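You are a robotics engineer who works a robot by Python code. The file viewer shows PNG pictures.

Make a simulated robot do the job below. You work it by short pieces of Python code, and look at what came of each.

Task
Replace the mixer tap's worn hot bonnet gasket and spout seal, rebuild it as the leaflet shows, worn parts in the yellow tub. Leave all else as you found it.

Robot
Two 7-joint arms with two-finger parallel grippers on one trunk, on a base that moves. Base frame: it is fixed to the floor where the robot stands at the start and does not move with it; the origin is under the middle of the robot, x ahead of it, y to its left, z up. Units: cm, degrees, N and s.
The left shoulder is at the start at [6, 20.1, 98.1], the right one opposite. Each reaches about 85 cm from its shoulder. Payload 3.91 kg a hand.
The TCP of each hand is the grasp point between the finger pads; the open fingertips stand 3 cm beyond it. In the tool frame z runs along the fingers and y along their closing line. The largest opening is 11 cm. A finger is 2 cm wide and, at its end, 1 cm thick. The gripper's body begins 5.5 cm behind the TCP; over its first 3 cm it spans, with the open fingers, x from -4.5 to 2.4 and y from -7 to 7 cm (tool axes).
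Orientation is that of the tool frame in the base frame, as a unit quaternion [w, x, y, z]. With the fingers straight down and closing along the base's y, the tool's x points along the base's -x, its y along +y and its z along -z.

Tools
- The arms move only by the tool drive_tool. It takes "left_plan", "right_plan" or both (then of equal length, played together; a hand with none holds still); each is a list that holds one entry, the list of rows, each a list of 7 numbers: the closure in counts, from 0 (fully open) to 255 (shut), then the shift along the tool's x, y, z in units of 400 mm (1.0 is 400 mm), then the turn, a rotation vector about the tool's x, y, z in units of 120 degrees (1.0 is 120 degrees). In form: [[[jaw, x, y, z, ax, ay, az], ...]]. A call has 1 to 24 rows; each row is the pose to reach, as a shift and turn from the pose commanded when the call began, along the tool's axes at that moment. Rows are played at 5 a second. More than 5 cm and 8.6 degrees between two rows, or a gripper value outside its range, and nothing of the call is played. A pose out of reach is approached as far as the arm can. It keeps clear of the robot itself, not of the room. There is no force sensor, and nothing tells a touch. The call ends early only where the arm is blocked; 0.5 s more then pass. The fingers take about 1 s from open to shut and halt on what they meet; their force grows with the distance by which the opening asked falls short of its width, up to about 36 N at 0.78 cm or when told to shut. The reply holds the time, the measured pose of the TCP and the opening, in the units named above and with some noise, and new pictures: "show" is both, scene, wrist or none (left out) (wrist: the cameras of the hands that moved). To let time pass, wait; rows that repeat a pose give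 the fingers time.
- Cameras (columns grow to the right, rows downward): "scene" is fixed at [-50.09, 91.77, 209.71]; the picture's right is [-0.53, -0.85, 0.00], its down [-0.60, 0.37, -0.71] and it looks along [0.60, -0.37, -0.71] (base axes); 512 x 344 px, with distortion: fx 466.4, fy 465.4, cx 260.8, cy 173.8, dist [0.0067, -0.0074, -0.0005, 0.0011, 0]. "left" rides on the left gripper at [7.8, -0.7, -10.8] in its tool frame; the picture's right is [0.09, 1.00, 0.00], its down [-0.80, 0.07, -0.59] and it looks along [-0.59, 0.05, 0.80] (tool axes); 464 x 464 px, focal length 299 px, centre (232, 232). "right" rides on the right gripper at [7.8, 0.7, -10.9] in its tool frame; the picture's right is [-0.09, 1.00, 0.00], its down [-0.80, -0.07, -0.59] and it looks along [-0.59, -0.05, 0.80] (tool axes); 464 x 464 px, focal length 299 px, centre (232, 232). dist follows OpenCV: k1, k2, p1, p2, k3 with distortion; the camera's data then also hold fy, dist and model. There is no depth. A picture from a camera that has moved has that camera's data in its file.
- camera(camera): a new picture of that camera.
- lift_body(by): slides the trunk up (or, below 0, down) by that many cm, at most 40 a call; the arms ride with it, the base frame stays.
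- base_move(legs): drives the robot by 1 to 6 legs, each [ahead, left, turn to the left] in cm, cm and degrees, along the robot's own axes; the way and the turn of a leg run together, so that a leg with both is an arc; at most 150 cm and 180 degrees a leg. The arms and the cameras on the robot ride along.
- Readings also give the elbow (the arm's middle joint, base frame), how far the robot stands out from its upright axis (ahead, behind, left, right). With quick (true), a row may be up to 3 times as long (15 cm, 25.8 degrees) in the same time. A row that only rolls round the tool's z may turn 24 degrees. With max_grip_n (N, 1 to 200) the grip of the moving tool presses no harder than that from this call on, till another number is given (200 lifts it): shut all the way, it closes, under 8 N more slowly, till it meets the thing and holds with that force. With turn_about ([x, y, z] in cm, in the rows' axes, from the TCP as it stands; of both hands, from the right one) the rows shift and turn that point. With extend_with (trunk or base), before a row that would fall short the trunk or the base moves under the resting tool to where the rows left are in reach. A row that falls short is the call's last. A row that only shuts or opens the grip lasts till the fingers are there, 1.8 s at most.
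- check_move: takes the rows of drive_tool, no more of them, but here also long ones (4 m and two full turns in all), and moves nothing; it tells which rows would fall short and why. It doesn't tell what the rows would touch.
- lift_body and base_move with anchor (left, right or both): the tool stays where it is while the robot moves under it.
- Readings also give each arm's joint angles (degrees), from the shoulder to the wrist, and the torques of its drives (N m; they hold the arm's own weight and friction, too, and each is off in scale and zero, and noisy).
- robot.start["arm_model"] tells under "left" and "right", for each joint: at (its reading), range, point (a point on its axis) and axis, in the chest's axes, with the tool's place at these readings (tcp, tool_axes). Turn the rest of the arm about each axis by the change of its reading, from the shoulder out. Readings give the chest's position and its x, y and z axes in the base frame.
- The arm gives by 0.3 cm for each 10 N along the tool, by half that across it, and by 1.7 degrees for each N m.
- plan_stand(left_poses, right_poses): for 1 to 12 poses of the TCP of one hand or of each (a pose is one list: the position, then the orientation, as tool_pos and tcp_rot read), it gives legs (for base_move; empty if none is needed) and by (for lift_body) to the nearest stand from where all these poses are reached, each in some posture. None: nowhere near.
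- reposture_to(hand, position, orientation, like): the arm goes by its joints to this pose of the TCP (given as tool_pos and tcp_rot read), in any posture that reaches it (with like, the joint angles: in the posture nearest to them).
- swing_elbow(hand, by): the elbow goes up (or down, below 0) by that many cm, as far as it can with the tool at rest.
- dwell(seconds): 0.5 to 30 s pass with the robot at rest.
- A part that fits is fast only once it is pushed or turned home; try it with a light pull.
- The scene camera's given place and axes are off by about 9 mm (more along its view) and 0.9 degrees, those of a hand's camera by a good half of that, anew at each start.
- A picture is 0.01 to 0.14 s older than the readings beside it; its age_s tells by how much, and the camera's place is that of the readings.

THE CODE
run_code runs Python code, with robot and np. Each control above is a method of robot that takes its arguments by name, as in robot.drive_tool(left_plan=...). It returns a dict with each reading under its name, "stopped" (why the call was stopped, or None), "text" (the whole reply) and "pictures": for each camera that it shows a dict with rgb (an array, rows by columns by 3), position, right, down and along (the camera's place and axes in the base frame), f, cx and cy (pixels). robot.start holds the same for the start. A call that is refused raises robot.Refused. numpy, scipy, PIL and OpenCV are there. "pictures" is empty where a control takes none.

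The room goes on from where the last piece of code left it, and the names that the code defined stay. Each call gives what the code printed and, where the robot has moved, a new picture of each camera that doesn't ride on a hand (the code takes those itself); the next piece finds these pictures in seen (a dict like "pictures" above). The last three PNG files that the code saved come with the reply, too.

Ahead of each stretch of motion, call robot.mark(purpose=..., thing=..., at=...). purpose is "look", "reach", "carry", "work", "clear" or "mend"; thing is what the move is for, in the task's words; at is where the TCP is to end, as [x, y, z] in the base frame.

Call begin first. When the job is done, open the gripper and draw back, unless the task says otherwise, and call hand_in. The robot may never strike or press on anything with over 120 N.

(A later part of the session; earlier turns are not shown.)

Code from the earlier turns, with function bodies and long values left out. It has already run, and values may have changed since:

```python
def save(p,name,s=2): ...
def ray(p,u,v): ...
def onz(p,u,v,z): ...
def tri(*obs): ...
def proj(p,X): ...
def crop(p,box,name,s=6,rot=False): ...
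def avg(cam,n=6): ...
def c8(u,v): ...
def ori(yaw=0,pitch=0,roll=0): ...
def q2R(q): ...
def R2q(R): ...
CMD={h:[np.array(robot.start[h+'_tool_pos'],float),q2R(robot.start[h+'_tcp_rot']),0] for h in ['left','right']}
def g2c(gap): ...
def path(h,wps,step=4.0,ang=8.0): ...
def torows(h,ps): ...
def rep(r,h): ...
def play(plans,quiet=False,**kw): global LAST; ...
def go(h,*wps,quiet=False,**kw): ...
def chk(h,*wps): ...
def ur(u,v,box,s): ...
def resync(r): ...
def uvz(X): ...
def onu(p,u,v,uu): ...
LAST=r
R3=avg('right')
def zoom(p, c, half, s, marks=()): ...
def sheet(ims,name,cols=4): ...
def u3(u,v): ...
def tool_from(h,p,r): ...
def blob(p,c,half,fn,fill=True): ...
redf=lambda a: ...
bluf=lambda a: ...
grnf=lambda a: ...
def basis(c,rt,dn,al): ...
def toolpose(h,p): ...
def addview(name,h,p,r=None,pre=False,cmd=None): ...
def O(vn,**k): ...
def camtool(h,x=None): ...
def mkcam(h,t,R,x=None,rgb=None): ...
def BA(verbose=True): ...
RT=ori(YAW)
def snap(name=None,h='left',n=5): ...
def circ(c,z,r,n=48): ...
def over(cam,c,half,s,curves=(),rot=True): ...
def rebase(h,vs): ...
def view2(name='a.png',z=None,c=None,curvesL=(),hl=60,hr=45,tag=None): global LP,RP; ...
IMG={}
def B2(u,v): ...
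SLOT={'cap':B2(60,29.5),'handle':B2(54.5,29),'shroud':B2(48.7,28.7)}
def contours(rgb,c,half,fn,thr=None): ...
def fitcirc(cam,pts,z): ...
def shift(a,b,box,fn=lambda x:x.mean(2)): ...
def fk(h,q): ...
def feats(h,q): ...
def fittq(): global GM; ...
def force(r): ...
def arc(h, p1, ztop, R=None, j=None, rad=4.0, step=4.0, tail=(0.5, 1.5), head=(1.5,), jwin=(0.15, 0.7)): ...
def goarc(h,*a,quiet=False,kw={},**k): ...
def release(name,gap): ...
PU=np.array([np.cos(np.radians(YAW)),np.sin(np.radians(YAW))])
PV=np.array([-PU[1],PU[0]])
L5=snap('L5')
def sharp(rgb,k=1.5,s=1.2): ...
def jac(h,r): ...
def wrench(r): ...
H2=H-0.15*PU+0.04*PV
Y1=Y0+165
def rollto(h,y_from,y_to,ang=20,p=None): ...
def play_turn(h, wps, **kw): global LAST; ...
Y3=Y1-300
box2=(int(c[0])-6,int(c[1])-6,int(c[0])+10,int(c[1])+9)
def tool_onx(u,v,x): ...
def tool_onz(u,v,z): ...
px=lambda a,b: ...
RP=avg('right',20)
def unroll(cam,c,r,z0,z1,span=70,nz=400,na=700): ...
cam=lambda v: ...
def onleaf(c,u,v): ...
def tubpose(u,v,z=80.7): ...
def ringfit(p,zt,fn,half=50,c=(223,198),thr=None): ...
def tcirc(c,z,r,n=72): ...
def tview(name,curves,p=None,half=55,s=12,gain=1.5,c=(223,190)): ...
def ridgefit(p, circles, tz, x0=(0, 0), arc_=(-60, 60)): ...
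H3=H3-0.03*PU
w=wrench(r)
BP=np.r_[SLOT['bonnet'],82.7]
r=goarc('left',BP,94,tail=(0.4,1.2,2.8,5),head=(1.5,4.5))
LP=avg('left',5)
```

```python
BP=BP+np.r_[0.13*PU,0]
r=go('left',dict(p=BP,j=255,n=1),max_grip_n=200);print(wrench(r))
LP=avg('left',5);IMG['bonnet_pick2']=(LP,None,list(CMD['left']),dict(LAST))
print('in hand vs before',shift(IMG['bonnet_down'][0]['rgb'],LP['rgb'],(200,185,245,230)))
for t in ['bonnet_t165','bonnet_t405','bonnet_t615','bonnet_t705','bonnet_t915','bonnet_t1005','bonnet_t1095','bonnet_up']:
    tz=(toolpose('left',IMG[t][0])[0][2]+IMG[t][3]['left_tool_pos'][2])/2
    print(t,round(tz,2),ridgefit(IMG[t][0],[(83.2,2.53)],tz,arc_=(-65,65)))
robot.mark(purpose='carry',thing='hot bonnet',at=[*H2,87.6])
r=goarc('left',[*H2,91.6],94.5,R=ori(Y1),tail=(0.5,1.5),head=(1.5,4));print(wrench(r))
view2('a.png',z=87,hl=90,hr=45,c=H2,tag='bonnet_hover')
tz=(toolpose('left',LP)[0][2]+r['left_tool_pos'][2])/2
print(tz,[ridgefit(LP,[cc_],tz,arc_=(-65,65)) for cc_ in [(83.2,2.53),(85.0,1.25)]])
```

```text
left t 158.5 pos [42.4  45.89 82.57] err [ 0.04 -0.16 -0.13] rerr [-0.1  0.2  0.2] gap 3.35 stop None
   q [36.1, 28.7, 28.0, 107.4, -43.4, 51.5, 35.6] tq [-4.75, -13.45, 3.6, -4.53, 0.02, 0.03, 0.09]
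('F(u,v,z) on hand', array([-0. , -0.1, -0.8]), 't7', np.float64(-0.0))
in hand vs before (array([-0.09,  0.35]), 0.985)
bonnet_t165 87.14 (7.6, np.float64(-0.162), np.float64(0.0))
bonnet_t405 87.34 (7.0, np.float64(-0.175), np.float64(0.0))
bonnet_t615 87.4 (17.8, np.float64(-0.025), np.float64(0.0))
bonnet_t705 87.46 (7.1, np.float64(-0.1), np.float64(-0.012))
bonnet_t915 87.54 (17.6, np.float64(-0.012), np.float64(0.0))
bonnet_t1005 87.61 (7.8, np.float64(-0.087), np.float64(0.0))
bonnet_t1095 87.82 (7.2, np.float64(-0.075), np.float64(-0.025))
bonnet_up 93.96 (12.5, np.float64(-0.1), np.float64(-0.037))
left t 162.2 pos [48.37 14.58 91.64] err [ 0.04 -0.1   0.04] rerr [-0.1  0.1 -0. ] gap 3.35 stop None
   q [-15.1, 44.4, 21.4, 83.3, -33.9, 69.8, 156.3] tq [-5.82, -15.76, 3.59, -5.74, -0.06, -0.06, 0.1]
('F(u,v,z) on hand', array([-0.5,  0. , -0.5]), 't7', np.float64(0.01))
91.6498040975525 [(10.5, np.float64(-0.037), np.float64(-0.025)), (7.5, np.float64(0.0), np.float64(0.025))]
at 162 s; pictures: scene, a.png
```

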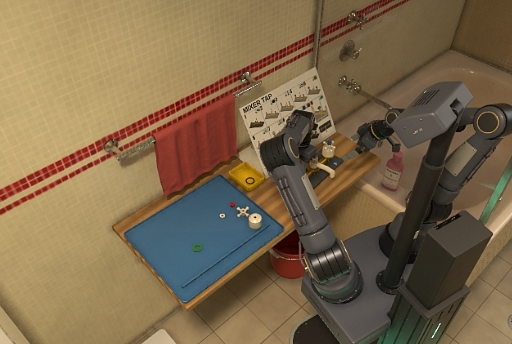

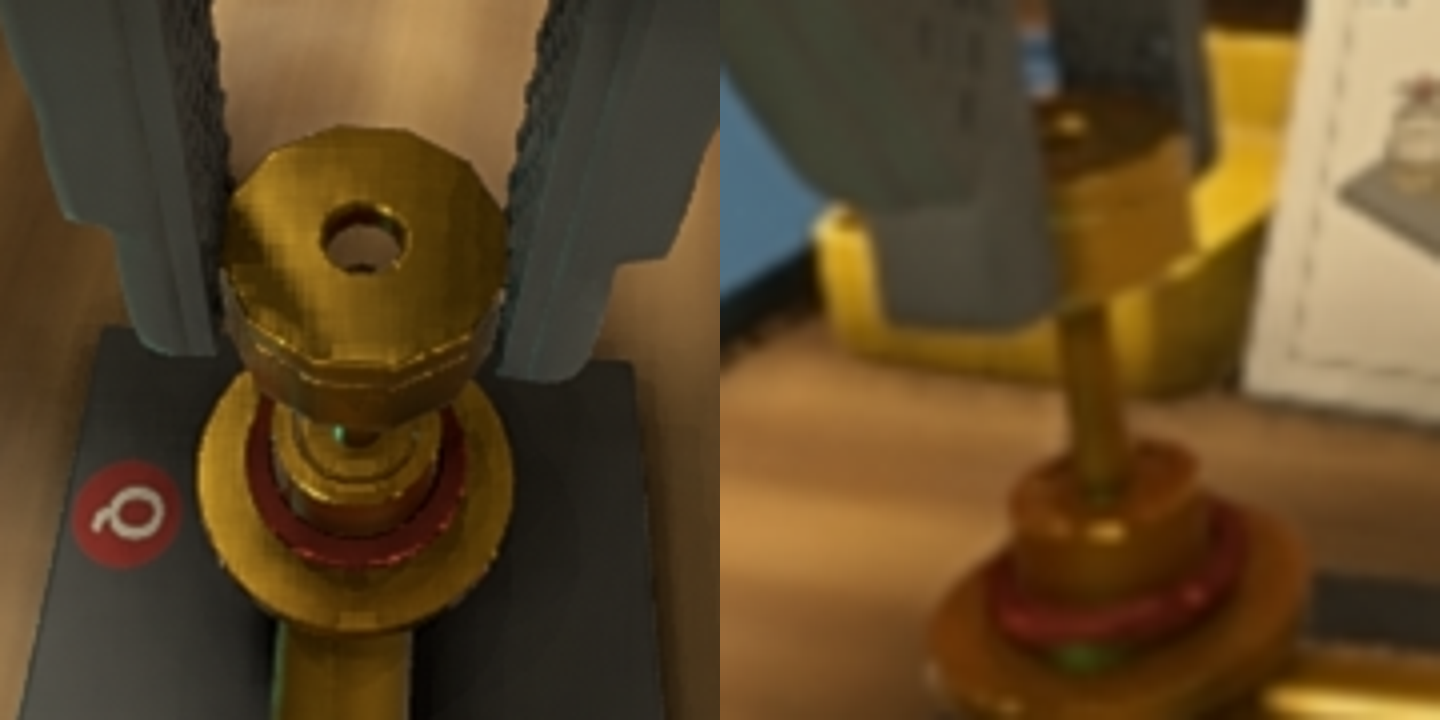

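```python
def toolxy(dx,dy): return CMD['left'][1].apply([dx,dy,0])[:2]
H4=H2+toolxy(0.04,-0.01)
r=go('left',dict(p=[*H4,90.9],n=2),dict(p=[*H4,90.1],n=3));w=wrench(r);print(w)
view2('a.png',z=87,hl=90,hr=45,c=H2,tag='bonnet_in1')
if w[1][2]<2.5:
    r=go('left',dict(p=[*H4,88.4],n=3),dict(p=[*H4,87.5],n=4));w=wrench(r);print(w)
    view2('b.png',z=85,hl=72,c=H2,tag='bonnet_in2')
```

```text
left t 163.5 pos [48.47 14.57 90.14] err [ 0.12 -0.08  0.04] rerr [-0.1  0.1 -0. ] gap 3.35 stop None
   q [-15.1, 45.5, 20.7, 84.1, -34.4, 67.8, 156.7] tq [-6.08, -15.45, 3.61, -5.59, -0.02, -0.07, 0.11]
('F(u,v,z) on hand', array([-0.3,  0.2, -0.1]), 't7', np.float64(0.02))
left t 165.2 pos [48.42 14.59 87.53] err [ 0.07 -0.06  0.03] rerr [-0.1  0.1 -0. ] gap 3.35 stop None
   q [-14.8, 47.4, 19.3, 85.9, -35.4, 64.0, 157.4] tq [-6.3, -15.43, 3.37, -6.24, 0.0, -0.02, 0.04]
('F(u,v,z) on hand', array([-0.4,  0.1, -0.9]), 't7', np.float64(-0.05))
at 165 s; pictures: scene, a.png, b.png
```

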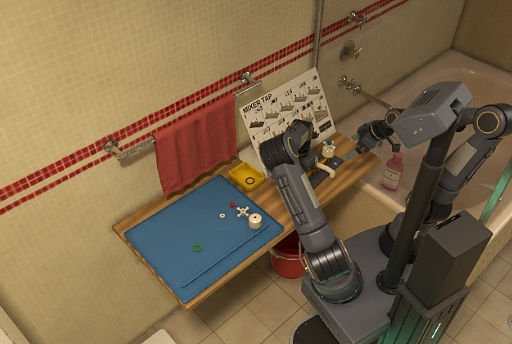

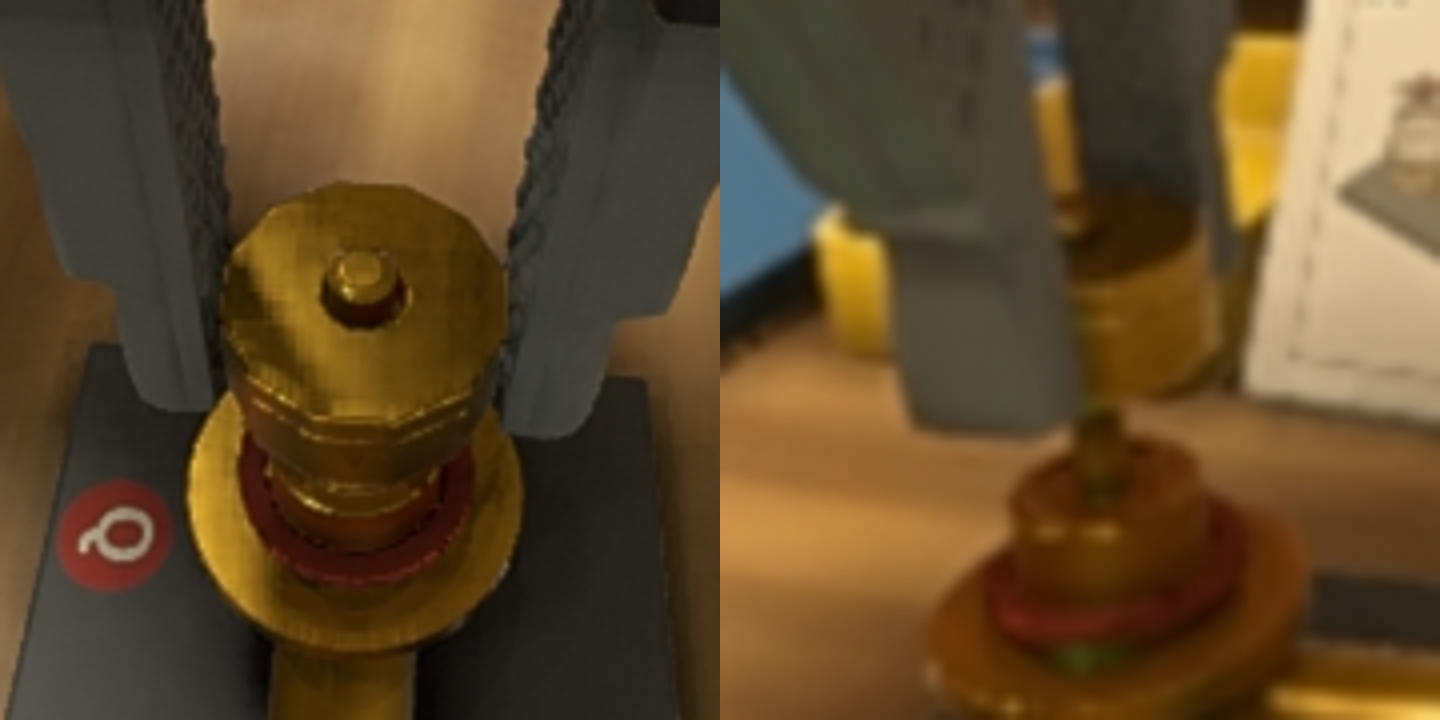

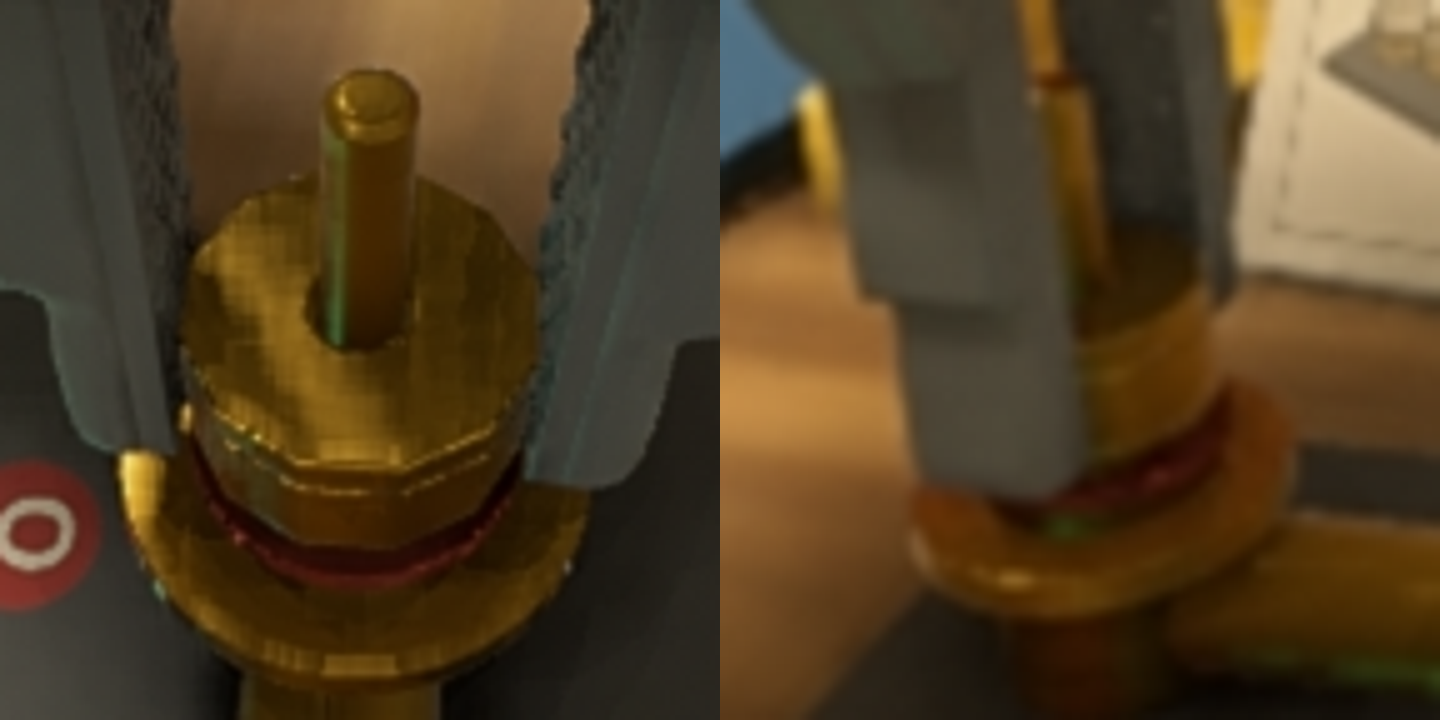

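```python
robot.mark(purpose='work',thing='hot bonnet',at=[*H2,87.05])
r=go('left',dict(p=[*H4,87.3],n=2));print(wrench(r))
def ztrue(p,r): return round((toolpose('left',p)[0][2]+r['left_tool_pos'][2])/2,2)
r=go('left',dict(p=[*H2,87.27],R=ori(Y1-90),n=11));print(wrench(r))
view2('a.png',z=85,hl=72,c=H2,tag='bonnet_s90');print(ztrue(LP,r))
print('vs 915',shift(IMG['bonnet_t915'][1]['rgb'],RP['rgb'],box2),'vs 615',shift(IMG['bonnet_t615'][1]['rgb'],RP['rgb'],box2))
```

```text
left t 165.8 pos [48.41 14.59 87.53] err [ 0.06 -0.06  0.23] rerr [-0.1  0.1 -0. ] gap 3.36 stop None
   q [-14.8, 47.5, 19.2, 85.8, -35.4, 64.0, 157.4] tq [-6.72, -12.8, 3.3, -4.56, 0.17, -0.42, 0.15]
('F(u,v,z) on hand', array([0.1, 2.2, 5.1]), 't7', np.float64(0.06))
left t 168.4 pos [48.46 14.57 87.49] err [ 0.13 -0.11  0.22] rerr [-0.   0.   0.3] gap 3.36 stop None
   q [-3.7, 52.3, 37.8, 85.7, -49.3, 71.2, 76.2] tq [-5.58, -14.33, 4.52, -3.79, -0.06, -0.12, 0.04]
('F(u,v,z) on hand', array([-0.4,  0.4,  3.3]), 't7', np.float64(-0.05))
87.45
vs 915 (array([-0.68, -0.02]), 0.945) vs 615 (array([-1.17,  1.01]), 0.877)
at 168 s; pictures: scene, a.png
```

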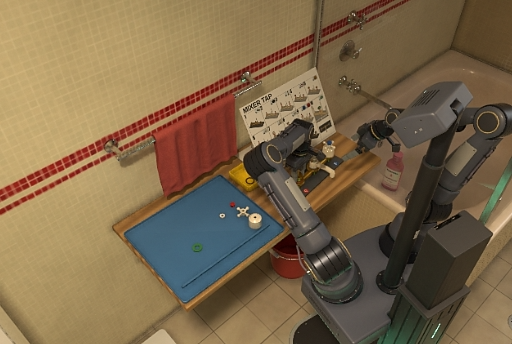

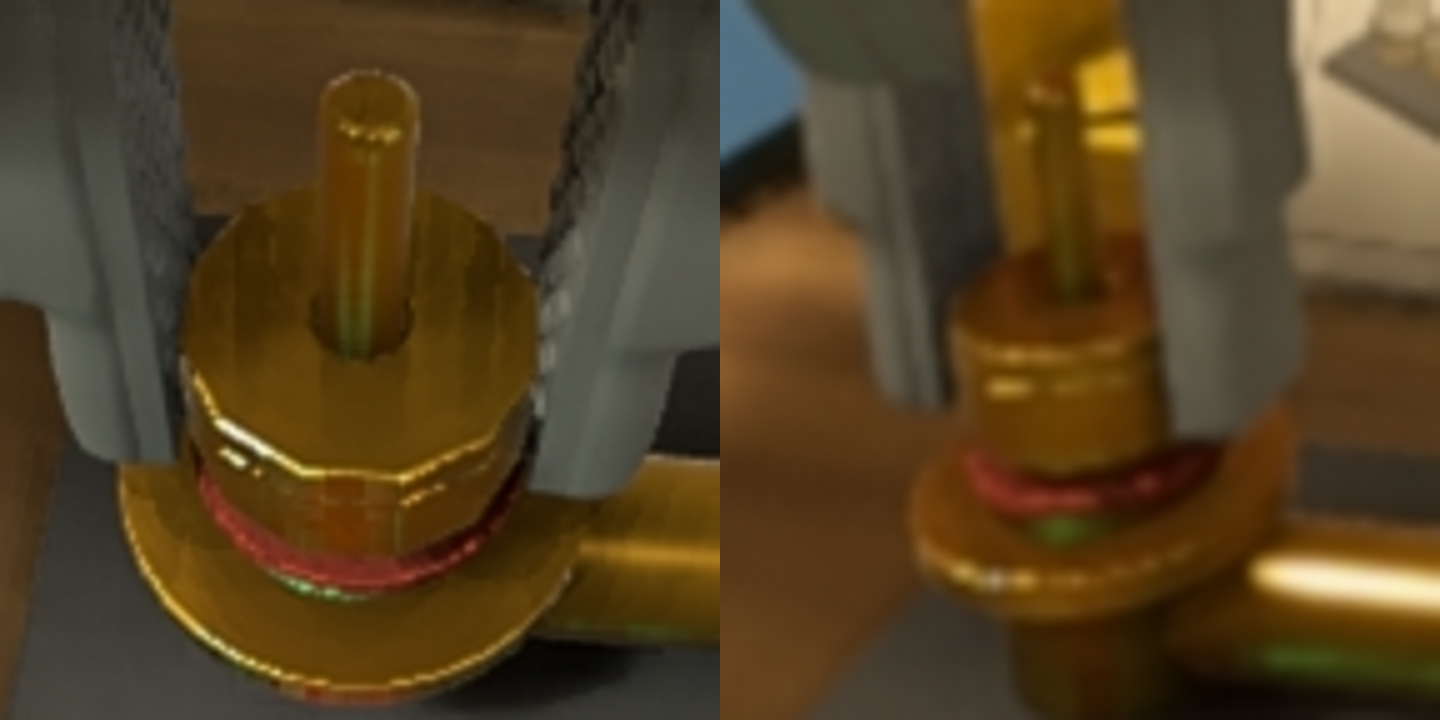

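```python
r=play_turn('left',[dict(p=[*H2,87.24],R=ori(Y1-98),n=1)]+rollto('left',Y1-98,Y3,ang=14));print(wrench(r),uvz(r['left_elbow']))
LP=avg('left',2);print(ztrue(LP,r))
r=play_turn('left',[dict(p=[*H2,87.4],j=g2c(5.2),n=1,jnow=True),dict(n=1)]+rollto('left',Y3,Y1,ang=21.5));print(wrench(r))
view2('a.png',z=85,hl=72,c=H2,tag='bonnet_s300')
r=play_turn('left',[dict(j=255,n=1),dict(p=[*H2,87.25],R=ori(Y1-8),n=1)]+rollto('left',Y1-8,Y3,ang=14));print(wrench(r),uvz(r['left_elbow']))
view2('b.png',z=85,hl=72,c=H2,tag='bonnet_s600');print(ztrue(LP,r))
```

```text
left t 172.1 pos [48.48 14.58 87.39] err [ 0.15 -0.1   0.15] rerr [ 0.  0. -0.] gap 3.36 stop None
   q [9.0, 65.9, 64.9, 85.9, -70.3, 87.5, -124.4] tq [-6.05, -15.08, 5.86, -2.94, -0.16, 0.17, 0.04]
('F(u,v,z) on hand', array([-0.8, -0.7,  1.3]), 't7', np.float64(-0.05)) [ 44.24  35.57 109.4 ]
87.47
left t 175.7 pos [48.43 14.64 87.4 ] err [ 0.1  -0.04  0.  ] rerr [-0.2  0.1  0.1] gap 5.22 stop None
   q [-13.8, 47.8, 20.7, 85.9, -36.4, 64.3, 158.2] tq [-6.03, -14.86, 3.96, -5.7, -0.06, 0.1, 0.06]
('F(u,v,z) on hand', array([-0.1, -0.2, -0.5]), 't7', np.float64(-0.03))
left t 181.2 pos [48.4  14.51 87.21] err [ 0.07 -0.17 -0.04] rerr [ 0.   0.  -0.1] gap 3.35 stop None
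   q [9.4, 66.7, 65.7, 86.1, -71.2, 88.0, -124.1] tq [-4.84, -16.31, 5.54, -3.15, -0.41, 0.26, 0.0]
('F(u,v,z) on hand', array([-2.1, -1.5,  1.2]), 't7', np.float64(-0.09)) [ 44.62  35.45 108.88]
87.27
at 181 s; pictures: scene, a.png, b.png
```

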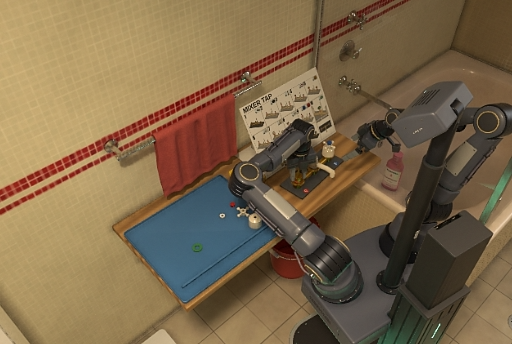

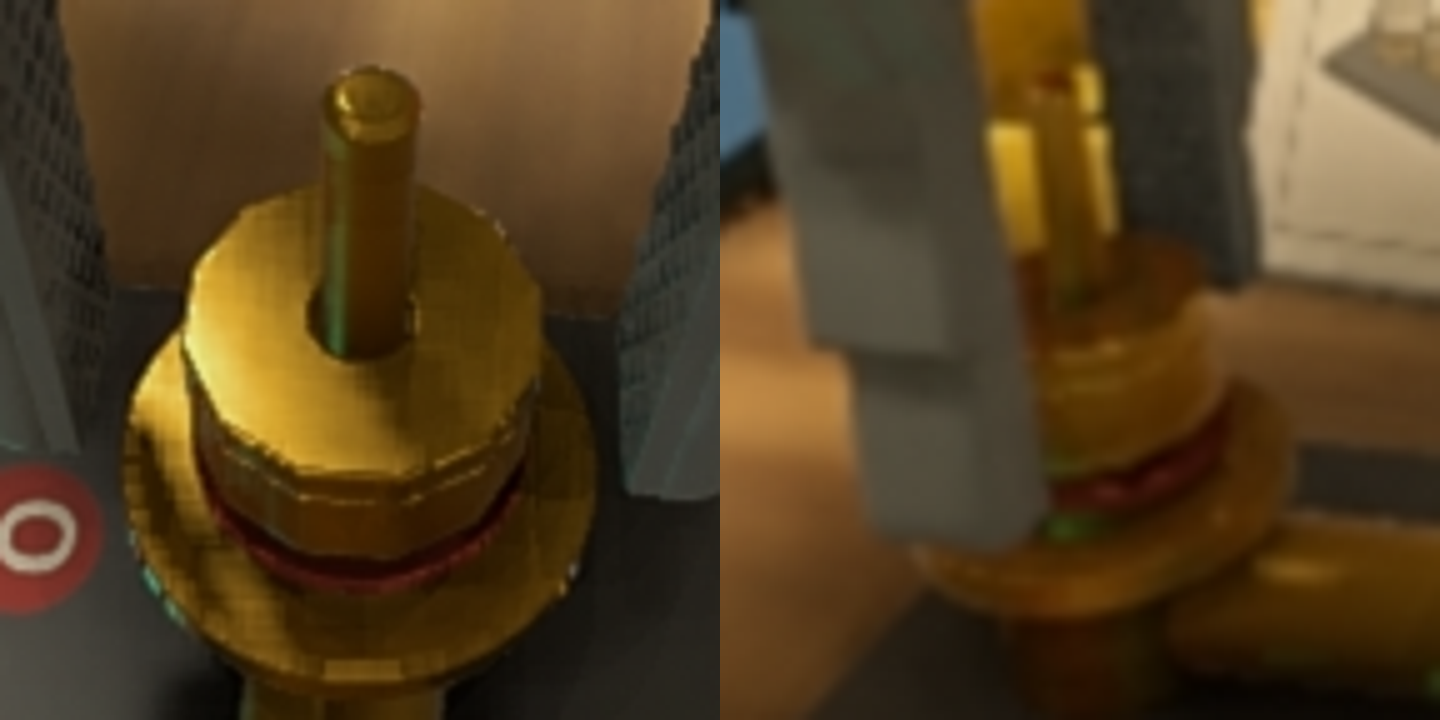

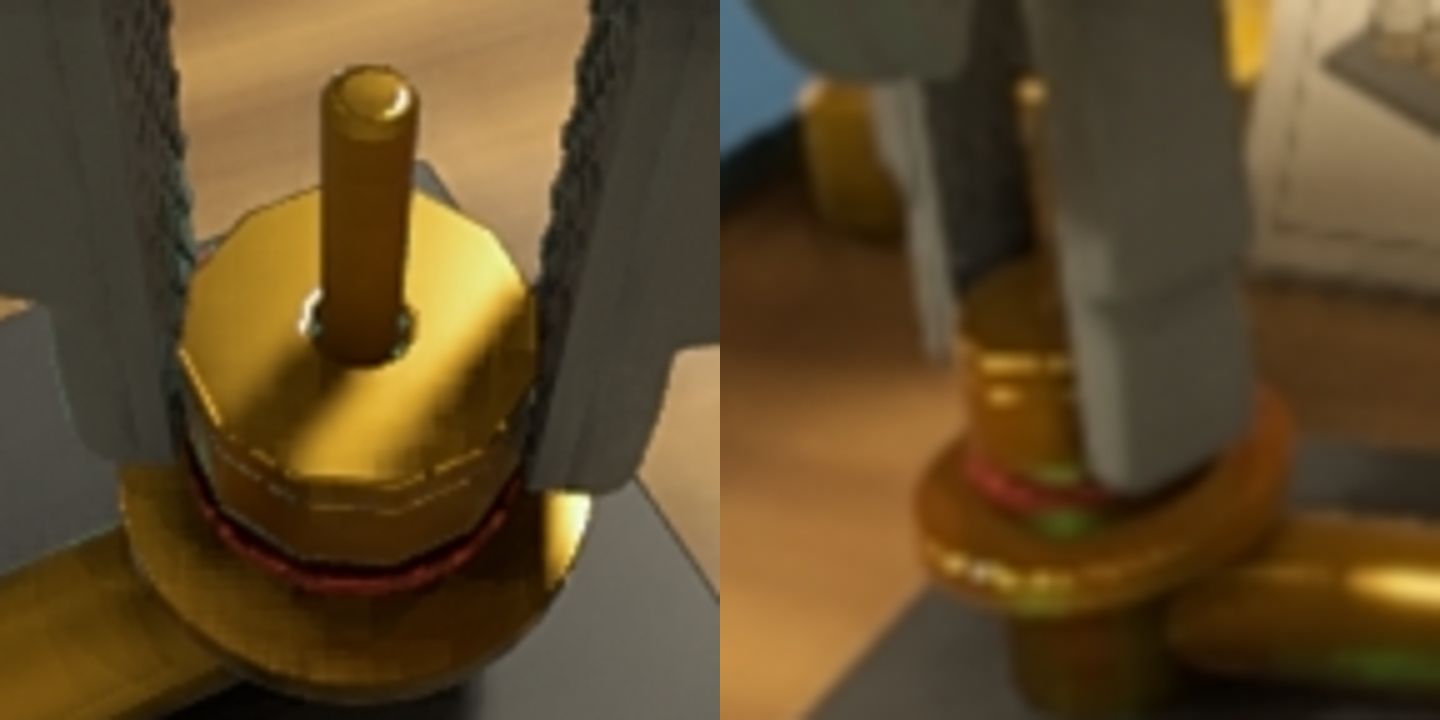

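```python
r=play_turn('left',[dict(p=[*H2,87.27],j=g2c(5.2),n=1,jnow=True),dict(n=1)]+rollto('left',Y3,Y1,ang=21.5))
r=play_turn('left',[dict(j=255,n=1),dict(p=[*H2,87.1],R=ori(Y1-8),n=1)]+rollto('left',Y1-8,Y3,ang=14));print(wrench(r))
view2('a.png',z=85,hl=72,c=H2,tag='bonnet_s900');print(ztrue(LP,r))
if abs(wrench(r)[3])<0.2 and not r['stopped']:
    r=play_turn('left',[dict(p=[*H2,87.1],j=g2c(5.2),n=1,jnow=True),dict(n=1)]+rollto('left',Y3,Y1,ang=21.5))
    r=go('left',dict(j=255,n=1),dict(p=[*H2,87.0],R=ori(Y1-90),n=11));print(wrench(r))
    view2('b.png',z=85,hl=72,c=H2,tag='bonnet_s990');print(ztrue(LP,r))
    for t in ['bonnet_grip','bonnet_t75','bonnet_t315']: print(t,shift(IMG[t][1]['rgb'],RP['rgb'],box2))
```

```text
left t 185.3 pos [48.51 14.65 87.2 ] err [ 0.18 -0.03 -0.07] rerr [-0.  -0.   0.2] gap 5.26 stop None
   q [-13.6, 48.0, 20.9, 86.1, -37.0, 64.0, 158.8] tq [-6.64, -15.37, 3.72, -5.71, 0.08, 0.09, 0.04]
left t 190.8 pos [48.36 14.61 87.28] err [ 0.03 -0.07  0.18] rerr [-0.1  0.1  0.1] gap 3.34 stop None
   q [9.6, 67.0, 65.8, 86.1, -71.4, 88.0, -124.1] tq [-4.84, -16.48, 5.81, -3.23, -0.62, 0.22, 0.09]
('F(u,v,z) on hand', array([-2.9, -1.3,  0.6]), 't7', np.float64(0.0))
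87.26
left t 195.0 pos [48.37 14.62 87.18] err [ 0.04 -0.06  0.08] rerr [-0.3  0.   0.4] gap 5.22 stop None
   q [-13.2, 48.3, 21.5, 86.1, -37.4, 64.2, 159.1] tq [-6.52, -14.76, 3.5, -5.49, 0.07, 0.07, 0.1]
left t 198.2 pos [48.48 14.53 87.11] err [ 0.15 -0.15  0.11] rerr [ 0.1  0.1 -0.1] gap 3.34 stop None
   q [-3.0, 52.9, 38.7, 85.9, -50.3, 71.4, 76.4] tq [-4.98, -14.93, 4.28, -3.18, 0.07, 0.74, 0.01]
('F(u,v,z) on hand', array([ 1. , -3. ,  1.4]), 't7', np.float64(-0.08))
87.1
bonnet_grip (array([0.73, 0.33]), 0.834)
bonnet_t75 (array([0.07, 0.34]), 0.787)
bonnet_t315 (array([-0.5 , -0.73]), 0.852)
at 198 s; pictures: scene, a.png, b.png
```

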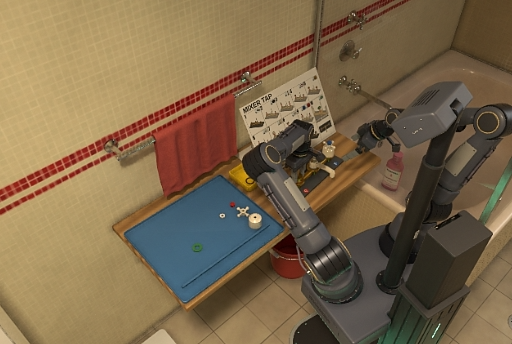

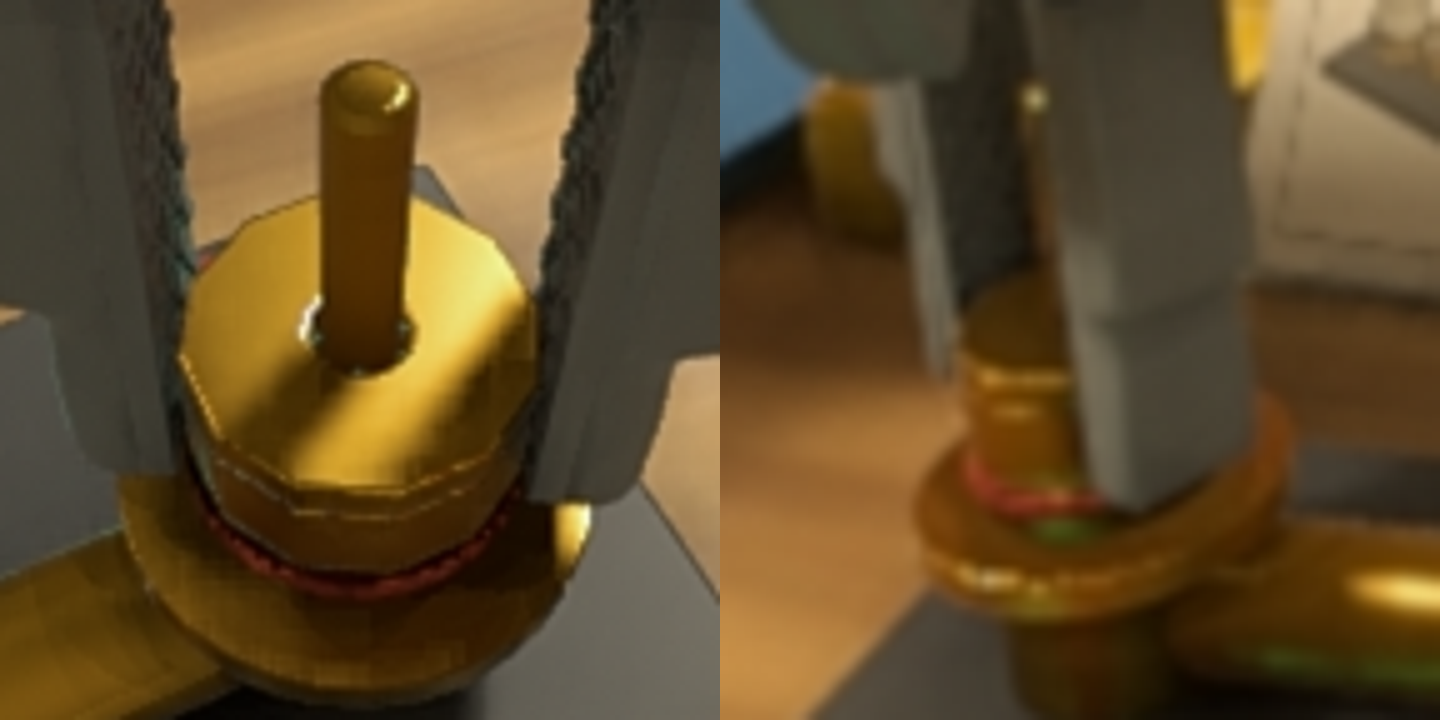

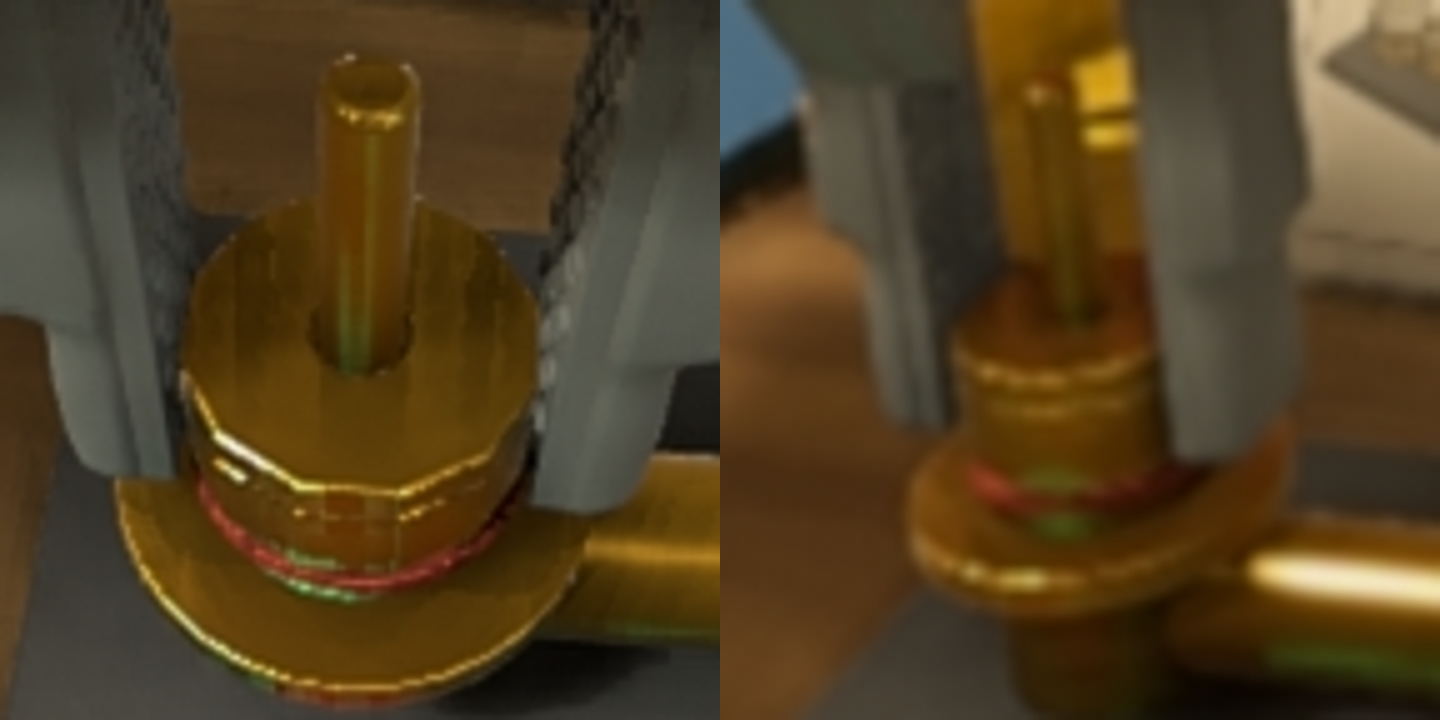

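```python
yw=Y1-90;tot=990
while tot<1190:
    d=20 if tot<1030 else 10
    yw-=d;tot+=d
    r=go('left',dict(R=ori(yw),ang=7),quiet=True);w=wrench(r)
    re=(q2R(r['left_tcp_rot'])*CMD['left'][1].inv()).as_rotvec(degrees=True)
    print(tot,w,re.round(1),r['left_finger_gap'],r['left_tool_pos'],r['stopped'])
    if abs(w[3])>0.25 or r['stopped'] or r['left_finger_gap']>3.42: break
view2('a.png',z=85,hl=72,c=H2,tag='bonnet_tight')
print('plate',shift(R3['rgb'],RP['rgb'],(115,40,150,70)),shift(R3['rgb'],RP['rgb'],(322,72,355,98)))
```

```text
1010 ('F(u,v,z) on hand', array([ 1.6, -2.5,  1.6]), 't7', np.float64(-0.03)) [ 0.1 -0.  -0. ] 3.34 [48.47, 14.51, 87.1] None
1030 ('F(u,v,z) on hand', array([ 1.2, -3.1,  1. ]), 't7', np.float64(-0.04)) [-0.  -0.1 -0.3] 3.34 [48.47, 14.49, 87.09] None
1040 ('F(u,v,z) on hand', array([ 1.2, -3. ,  2. ]), 't7', np.float64(-0.02)) [ 0.1 -0.  -0.3] 3.34 [48.46, 14.49, 87.09] None
1050 ('F(u,v,z) on hand', array([ 1.5, -2.9,  1.2]), 't7', np.float64(-0.07)) [ 0.1 -0.1 -0.2] 3.34 [48.46, 14.48, 87.09] None
1060 ('F(u,v,z) on hand', array([ 1.3, -2.9,  1.7]), 't7', np.float64(-0.08)) [ 0.1 -0.2 -0.1] 3.34 [48.5, 14.58, 87.03] None
1070 ('F(u,v,z) on hand', array([ 1.8, -2.8,  0.7]), 't7', np.float64(-0.06)) [ 0.  -0.2 -0.1] 3.34 [48.49, 14.58, 87.03] None
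1080 ('F(u,v,z) on hand', array([ 1.2, -4.1, -0.4]), 't7', np.float64(-0.17)) [-0.  -0.3  0.4] 3.34 [48.48, 14.58, 87.02] None
1090 ('F(u,v,z) on hand', array([ 0.7, -2.3, -1. ]), 't7', np.float64(-0.43)) [-0.2 -0.3  0.5] 3.34 [48.47, 14.58, 87.02] None
plate (array([ 0.44, -0.18]), 0.996) (array([ 0.6 , -0.19]), 0.978)
at 204 s; pictures: scene, a.png
```

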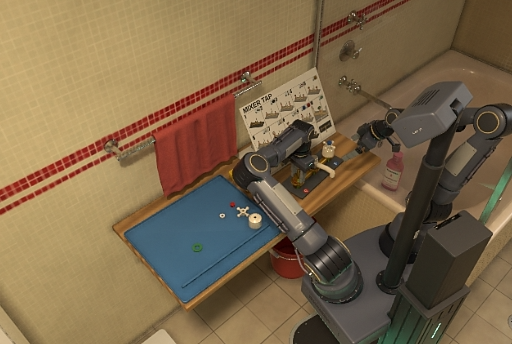

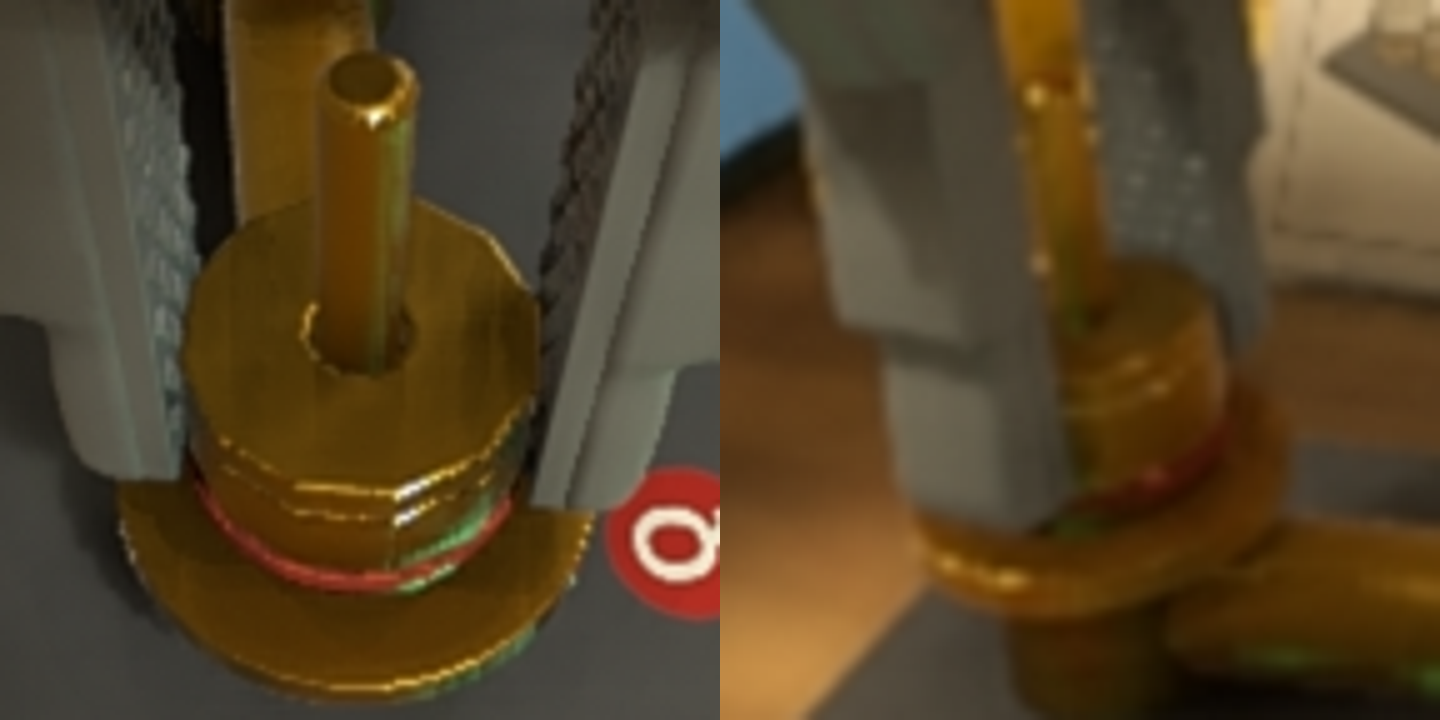

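```python
yw-=5
r=go('left',dict(R=ori(yw),n=2));print(wrench(r))
view2('a.png',z=85,hl=72,c=H2,tag='bonnet_tight2')
print('plate',shift(R3['rgb'],RP['rgb'],(115,40,150,70)),shift(R3['rgb'],RP['rgb'],(322,72,355,98)))
```

```text
left t 205.0 pos [48.47 14.61 87.02] err [ 0.14 -0.07  0.02] rerr [-0.4 -0.1  1.3] gap 3.37 stop None
   q [5.1, 59.6, 54.0, 86.4, -62.0, 79.1, -21.3] tq [-5.54, -15.04, 5.13, -2.5, -0.33, 0.74, -0.54]
('F(u,v,z) on hand', array([-0.6, -3.1,  0.9]), 't7', np.float64(-0.63))
plate (array([ 0.52, -0.18]), 0.996) (array([ 0.51, -0.2 ]), 0.977)
at 205 s; pictures: scene, a.png
```

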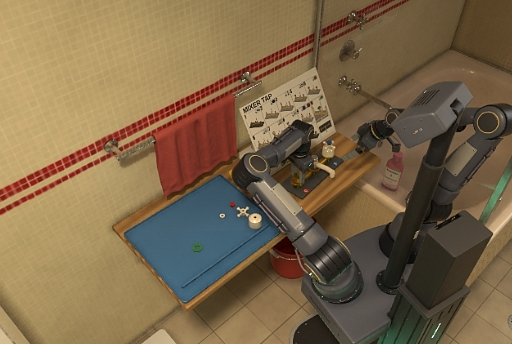

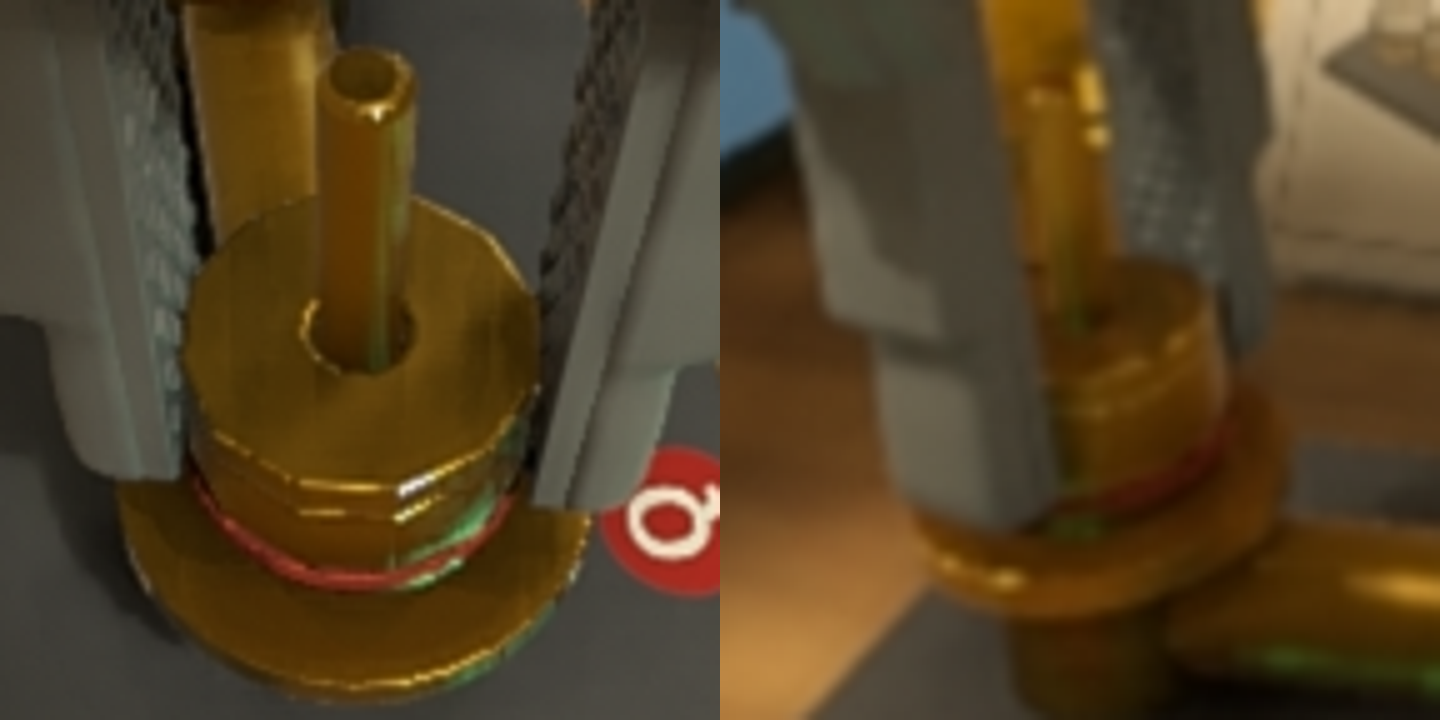

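```python
robot.mark(purpose='clear',thing='hot bonnet',at=[*H2,94])
r=go('left',dict(j=g2c(5.2),n=1,jnow=True),quiet=True)
RPK=np.r_[SLOT['ring']+0.08*PV,82.55]
robot.mark(purpose='reach',thing='hot packing ring',at=list(RPK))
r=goarc('left',RPK+[0,0,1.0],94,R=RT,j=g2c(3.2),tail=(0.4,1.3,3,5.5),head=(1.5,4.5),jwin=(0.3,0.8));print(wrench(r))
LP=avg('left',5)
brt=lambda a:a[...,0]
print('now',ringfit(LP,83.55-79.95,brt,half=26,c=(223,193)))
print('put',ringfit(IMG['hot packing ring_put'][0],2.55,brt,half=26,c=(223,198)),'down',ringfit(L5,2.55,brt,half=19,c=(223,199),thr=110))
crop(LP,(123,110,323,280),'a.png',5,rot=True)
```

```text
left t 210.0 pos [50.44 46.35 83.41] err [ 0.13 -0.04 -0.14] rerr [-0.5  0.2 -0.1] gap 3.29 stop None
   q [38.1, 41.5, 39.5, 89.2, -50.6, 64.8, 37.0] tq [-5.44, -15.68, 4.65, -4.1, -0.03, -0.04, 0.13]
('F(u,v,z) on hand', array([-0.3, -0.2,  0.9]), 't7', np.float64(0.04))
now [(array([ 0.024, -0.102,  0.933]), 0.101), (array([-0.   , -0.096,  0.442]), 0.016)]
put [(array([0.107, 0.059, 0.877]), 0.227)] down [(array([ 0.179, -0.063,  0.829]), 0.238), (array([0.917, 0.481, 0.025]), 0.005)]
at 210 s; pictures: scene, a.png
```

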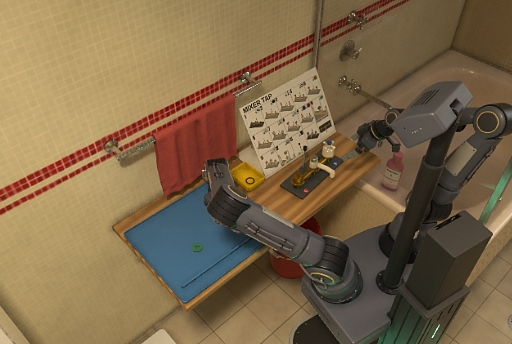

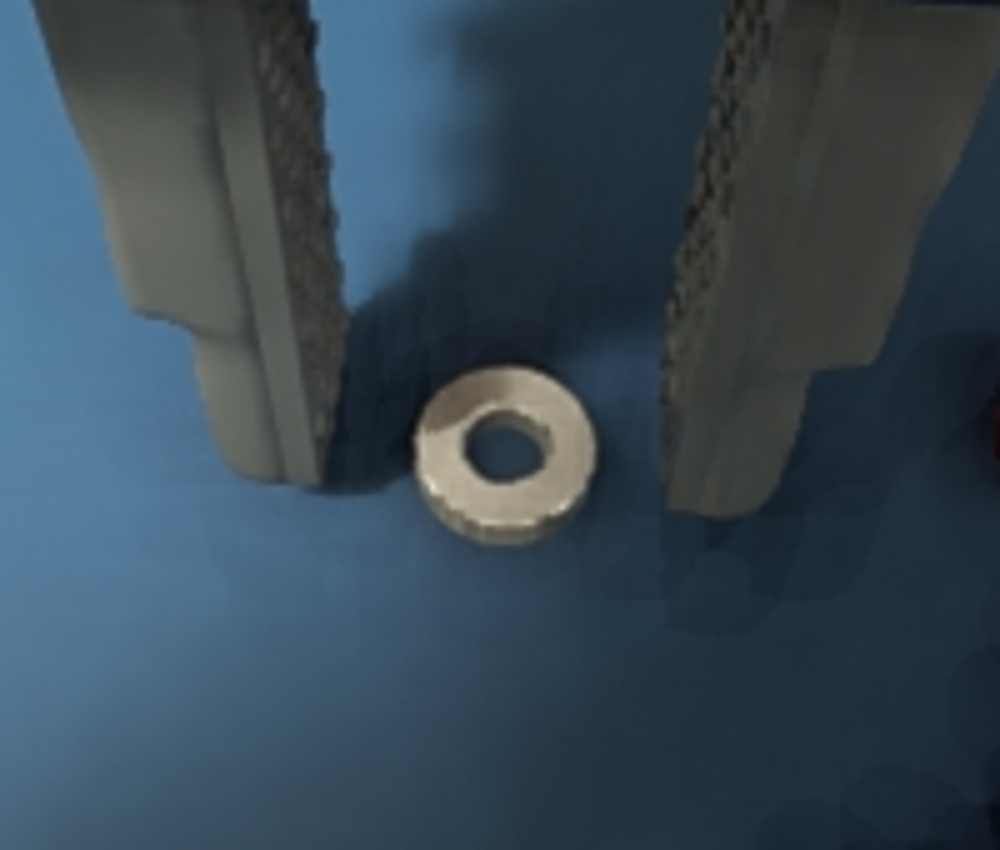

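```python
RPK=RPK-np.r_[0.08*PV+0.05*PU,0]
r=go('left',dict(p=RPK+[0,0,0.35],n=1),dict(p=RPK,n=2),dict(j=255,n=1),max_grip_n=20);print(wrench(r))
LP=avg('left',5);IMG['ring_pick']=(LP,None,list(CMD['left']),dict(LAST))
print('vs down',shift(L5['rgb'],LP['rgb'],(208,182,240,215)))
robot.mark(purpose='carry',thing='hot packing ring',at=[*H2,88.55])
r=goarc('left',[*H3,92.45],95,tail=(0.4,1.2),head=(1.0,3.5));print(wrench(r))
view2('a.png',z=88,hl=72,hr=45,c=H2,tag='ring_hover2')
tz=ztrue(LP,r);print(tz,ridgefit(LP,[(83.2,2.53)],tz,arc_=(-65,65)))
for t in ['ring_up','ring_grip','ring_hover','cap_up','handle_up','shroud_up','handle_grip','shroud_grip','cap_grip']:
    z_=ztrue(IMG[t][0],IMG[t][3]);print(t,z_,ridgefit(IMG[t][0],[(83.2,2.53)],z_,arc_=(-65,65)))
print('vs up',shift(IMG['ring_up'][0]['rgb'],LP['rgb'],(208,182,240,215)))
tview('b.png',[tcirc((0,0),2.55,0.44),tcirc((0,0),2.55,0.93),tcirc((0,0),tz-89.05,0.38)],half=35,s=16,c=(223,195))
```

```text
left t 212.0 pos [50.48 46.36 82.46] err [ 0.19  0.06 -0.09] rerr [ 0.   0.  -0.1] gap 1.83 stop None
   q [37.6, 42.2, 38.5, 89.8, -51.6, 63.5, 38.0] tq [-6.17, -14.39, 4.46, -4.01, 0.24, 0.05, 0.13]
('F(u,v,z) on hand', array([0.6, 0.7, 1.9]), 't7', np.float64(0.04))
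vs down (array([-0.34,  0.73]), 0.948)
left t 215.1 pos [48.54 14.59 92.39] err [ 0.11 -0.07 -0.06] rerr [ 0.   0.  -0.1] gap 1.83 stop None
   q [-3.7, 49.4, 42.2, 82.2, -47.6, 78.4, 74.7] tq [-6.0, -15.51, 4.9, -4.86, -0.04, -0.05, 0.09]
('F(u,v,z) on hand', array([-0.4,  0.1,  0.1]), 't7', np.float64(-0.0))
92.44 (18.3, np.float64(0.025), np.float64(0.0))
ring_up 93.18 (14.9, np.float64(0.075), np.float64(-0.05))
ring_grip 88.58 (17.6, np.float64(0.05), np.float64(0.05))
ring_hover 89.69 (17.6, np.float64(-0.025), np.float64(0.075))
cap_up 94.53 (7.3, np.float64(-0.137), np.float64(0.1))
handle_up 93.88 (7.7, np.float64(-0.125), np.float64(0.075))
shroud_up 94.31 (14.6, np.float64(0.075), np.float64(0.0))
handle_grip 90.22 (7.9, np.float64(-0.187), np.float64(0.113))
shroud_grip 87.41 (11.6, np.float64(0.113), np.float64(0.025))
cap_grip 91.66 (7.1, np.float64(-0.15), np.float64(0.038))
vs up (array([0.01, 0.69]), 0.953)
at 215 s; pictures: scene, a.png, b.png
```

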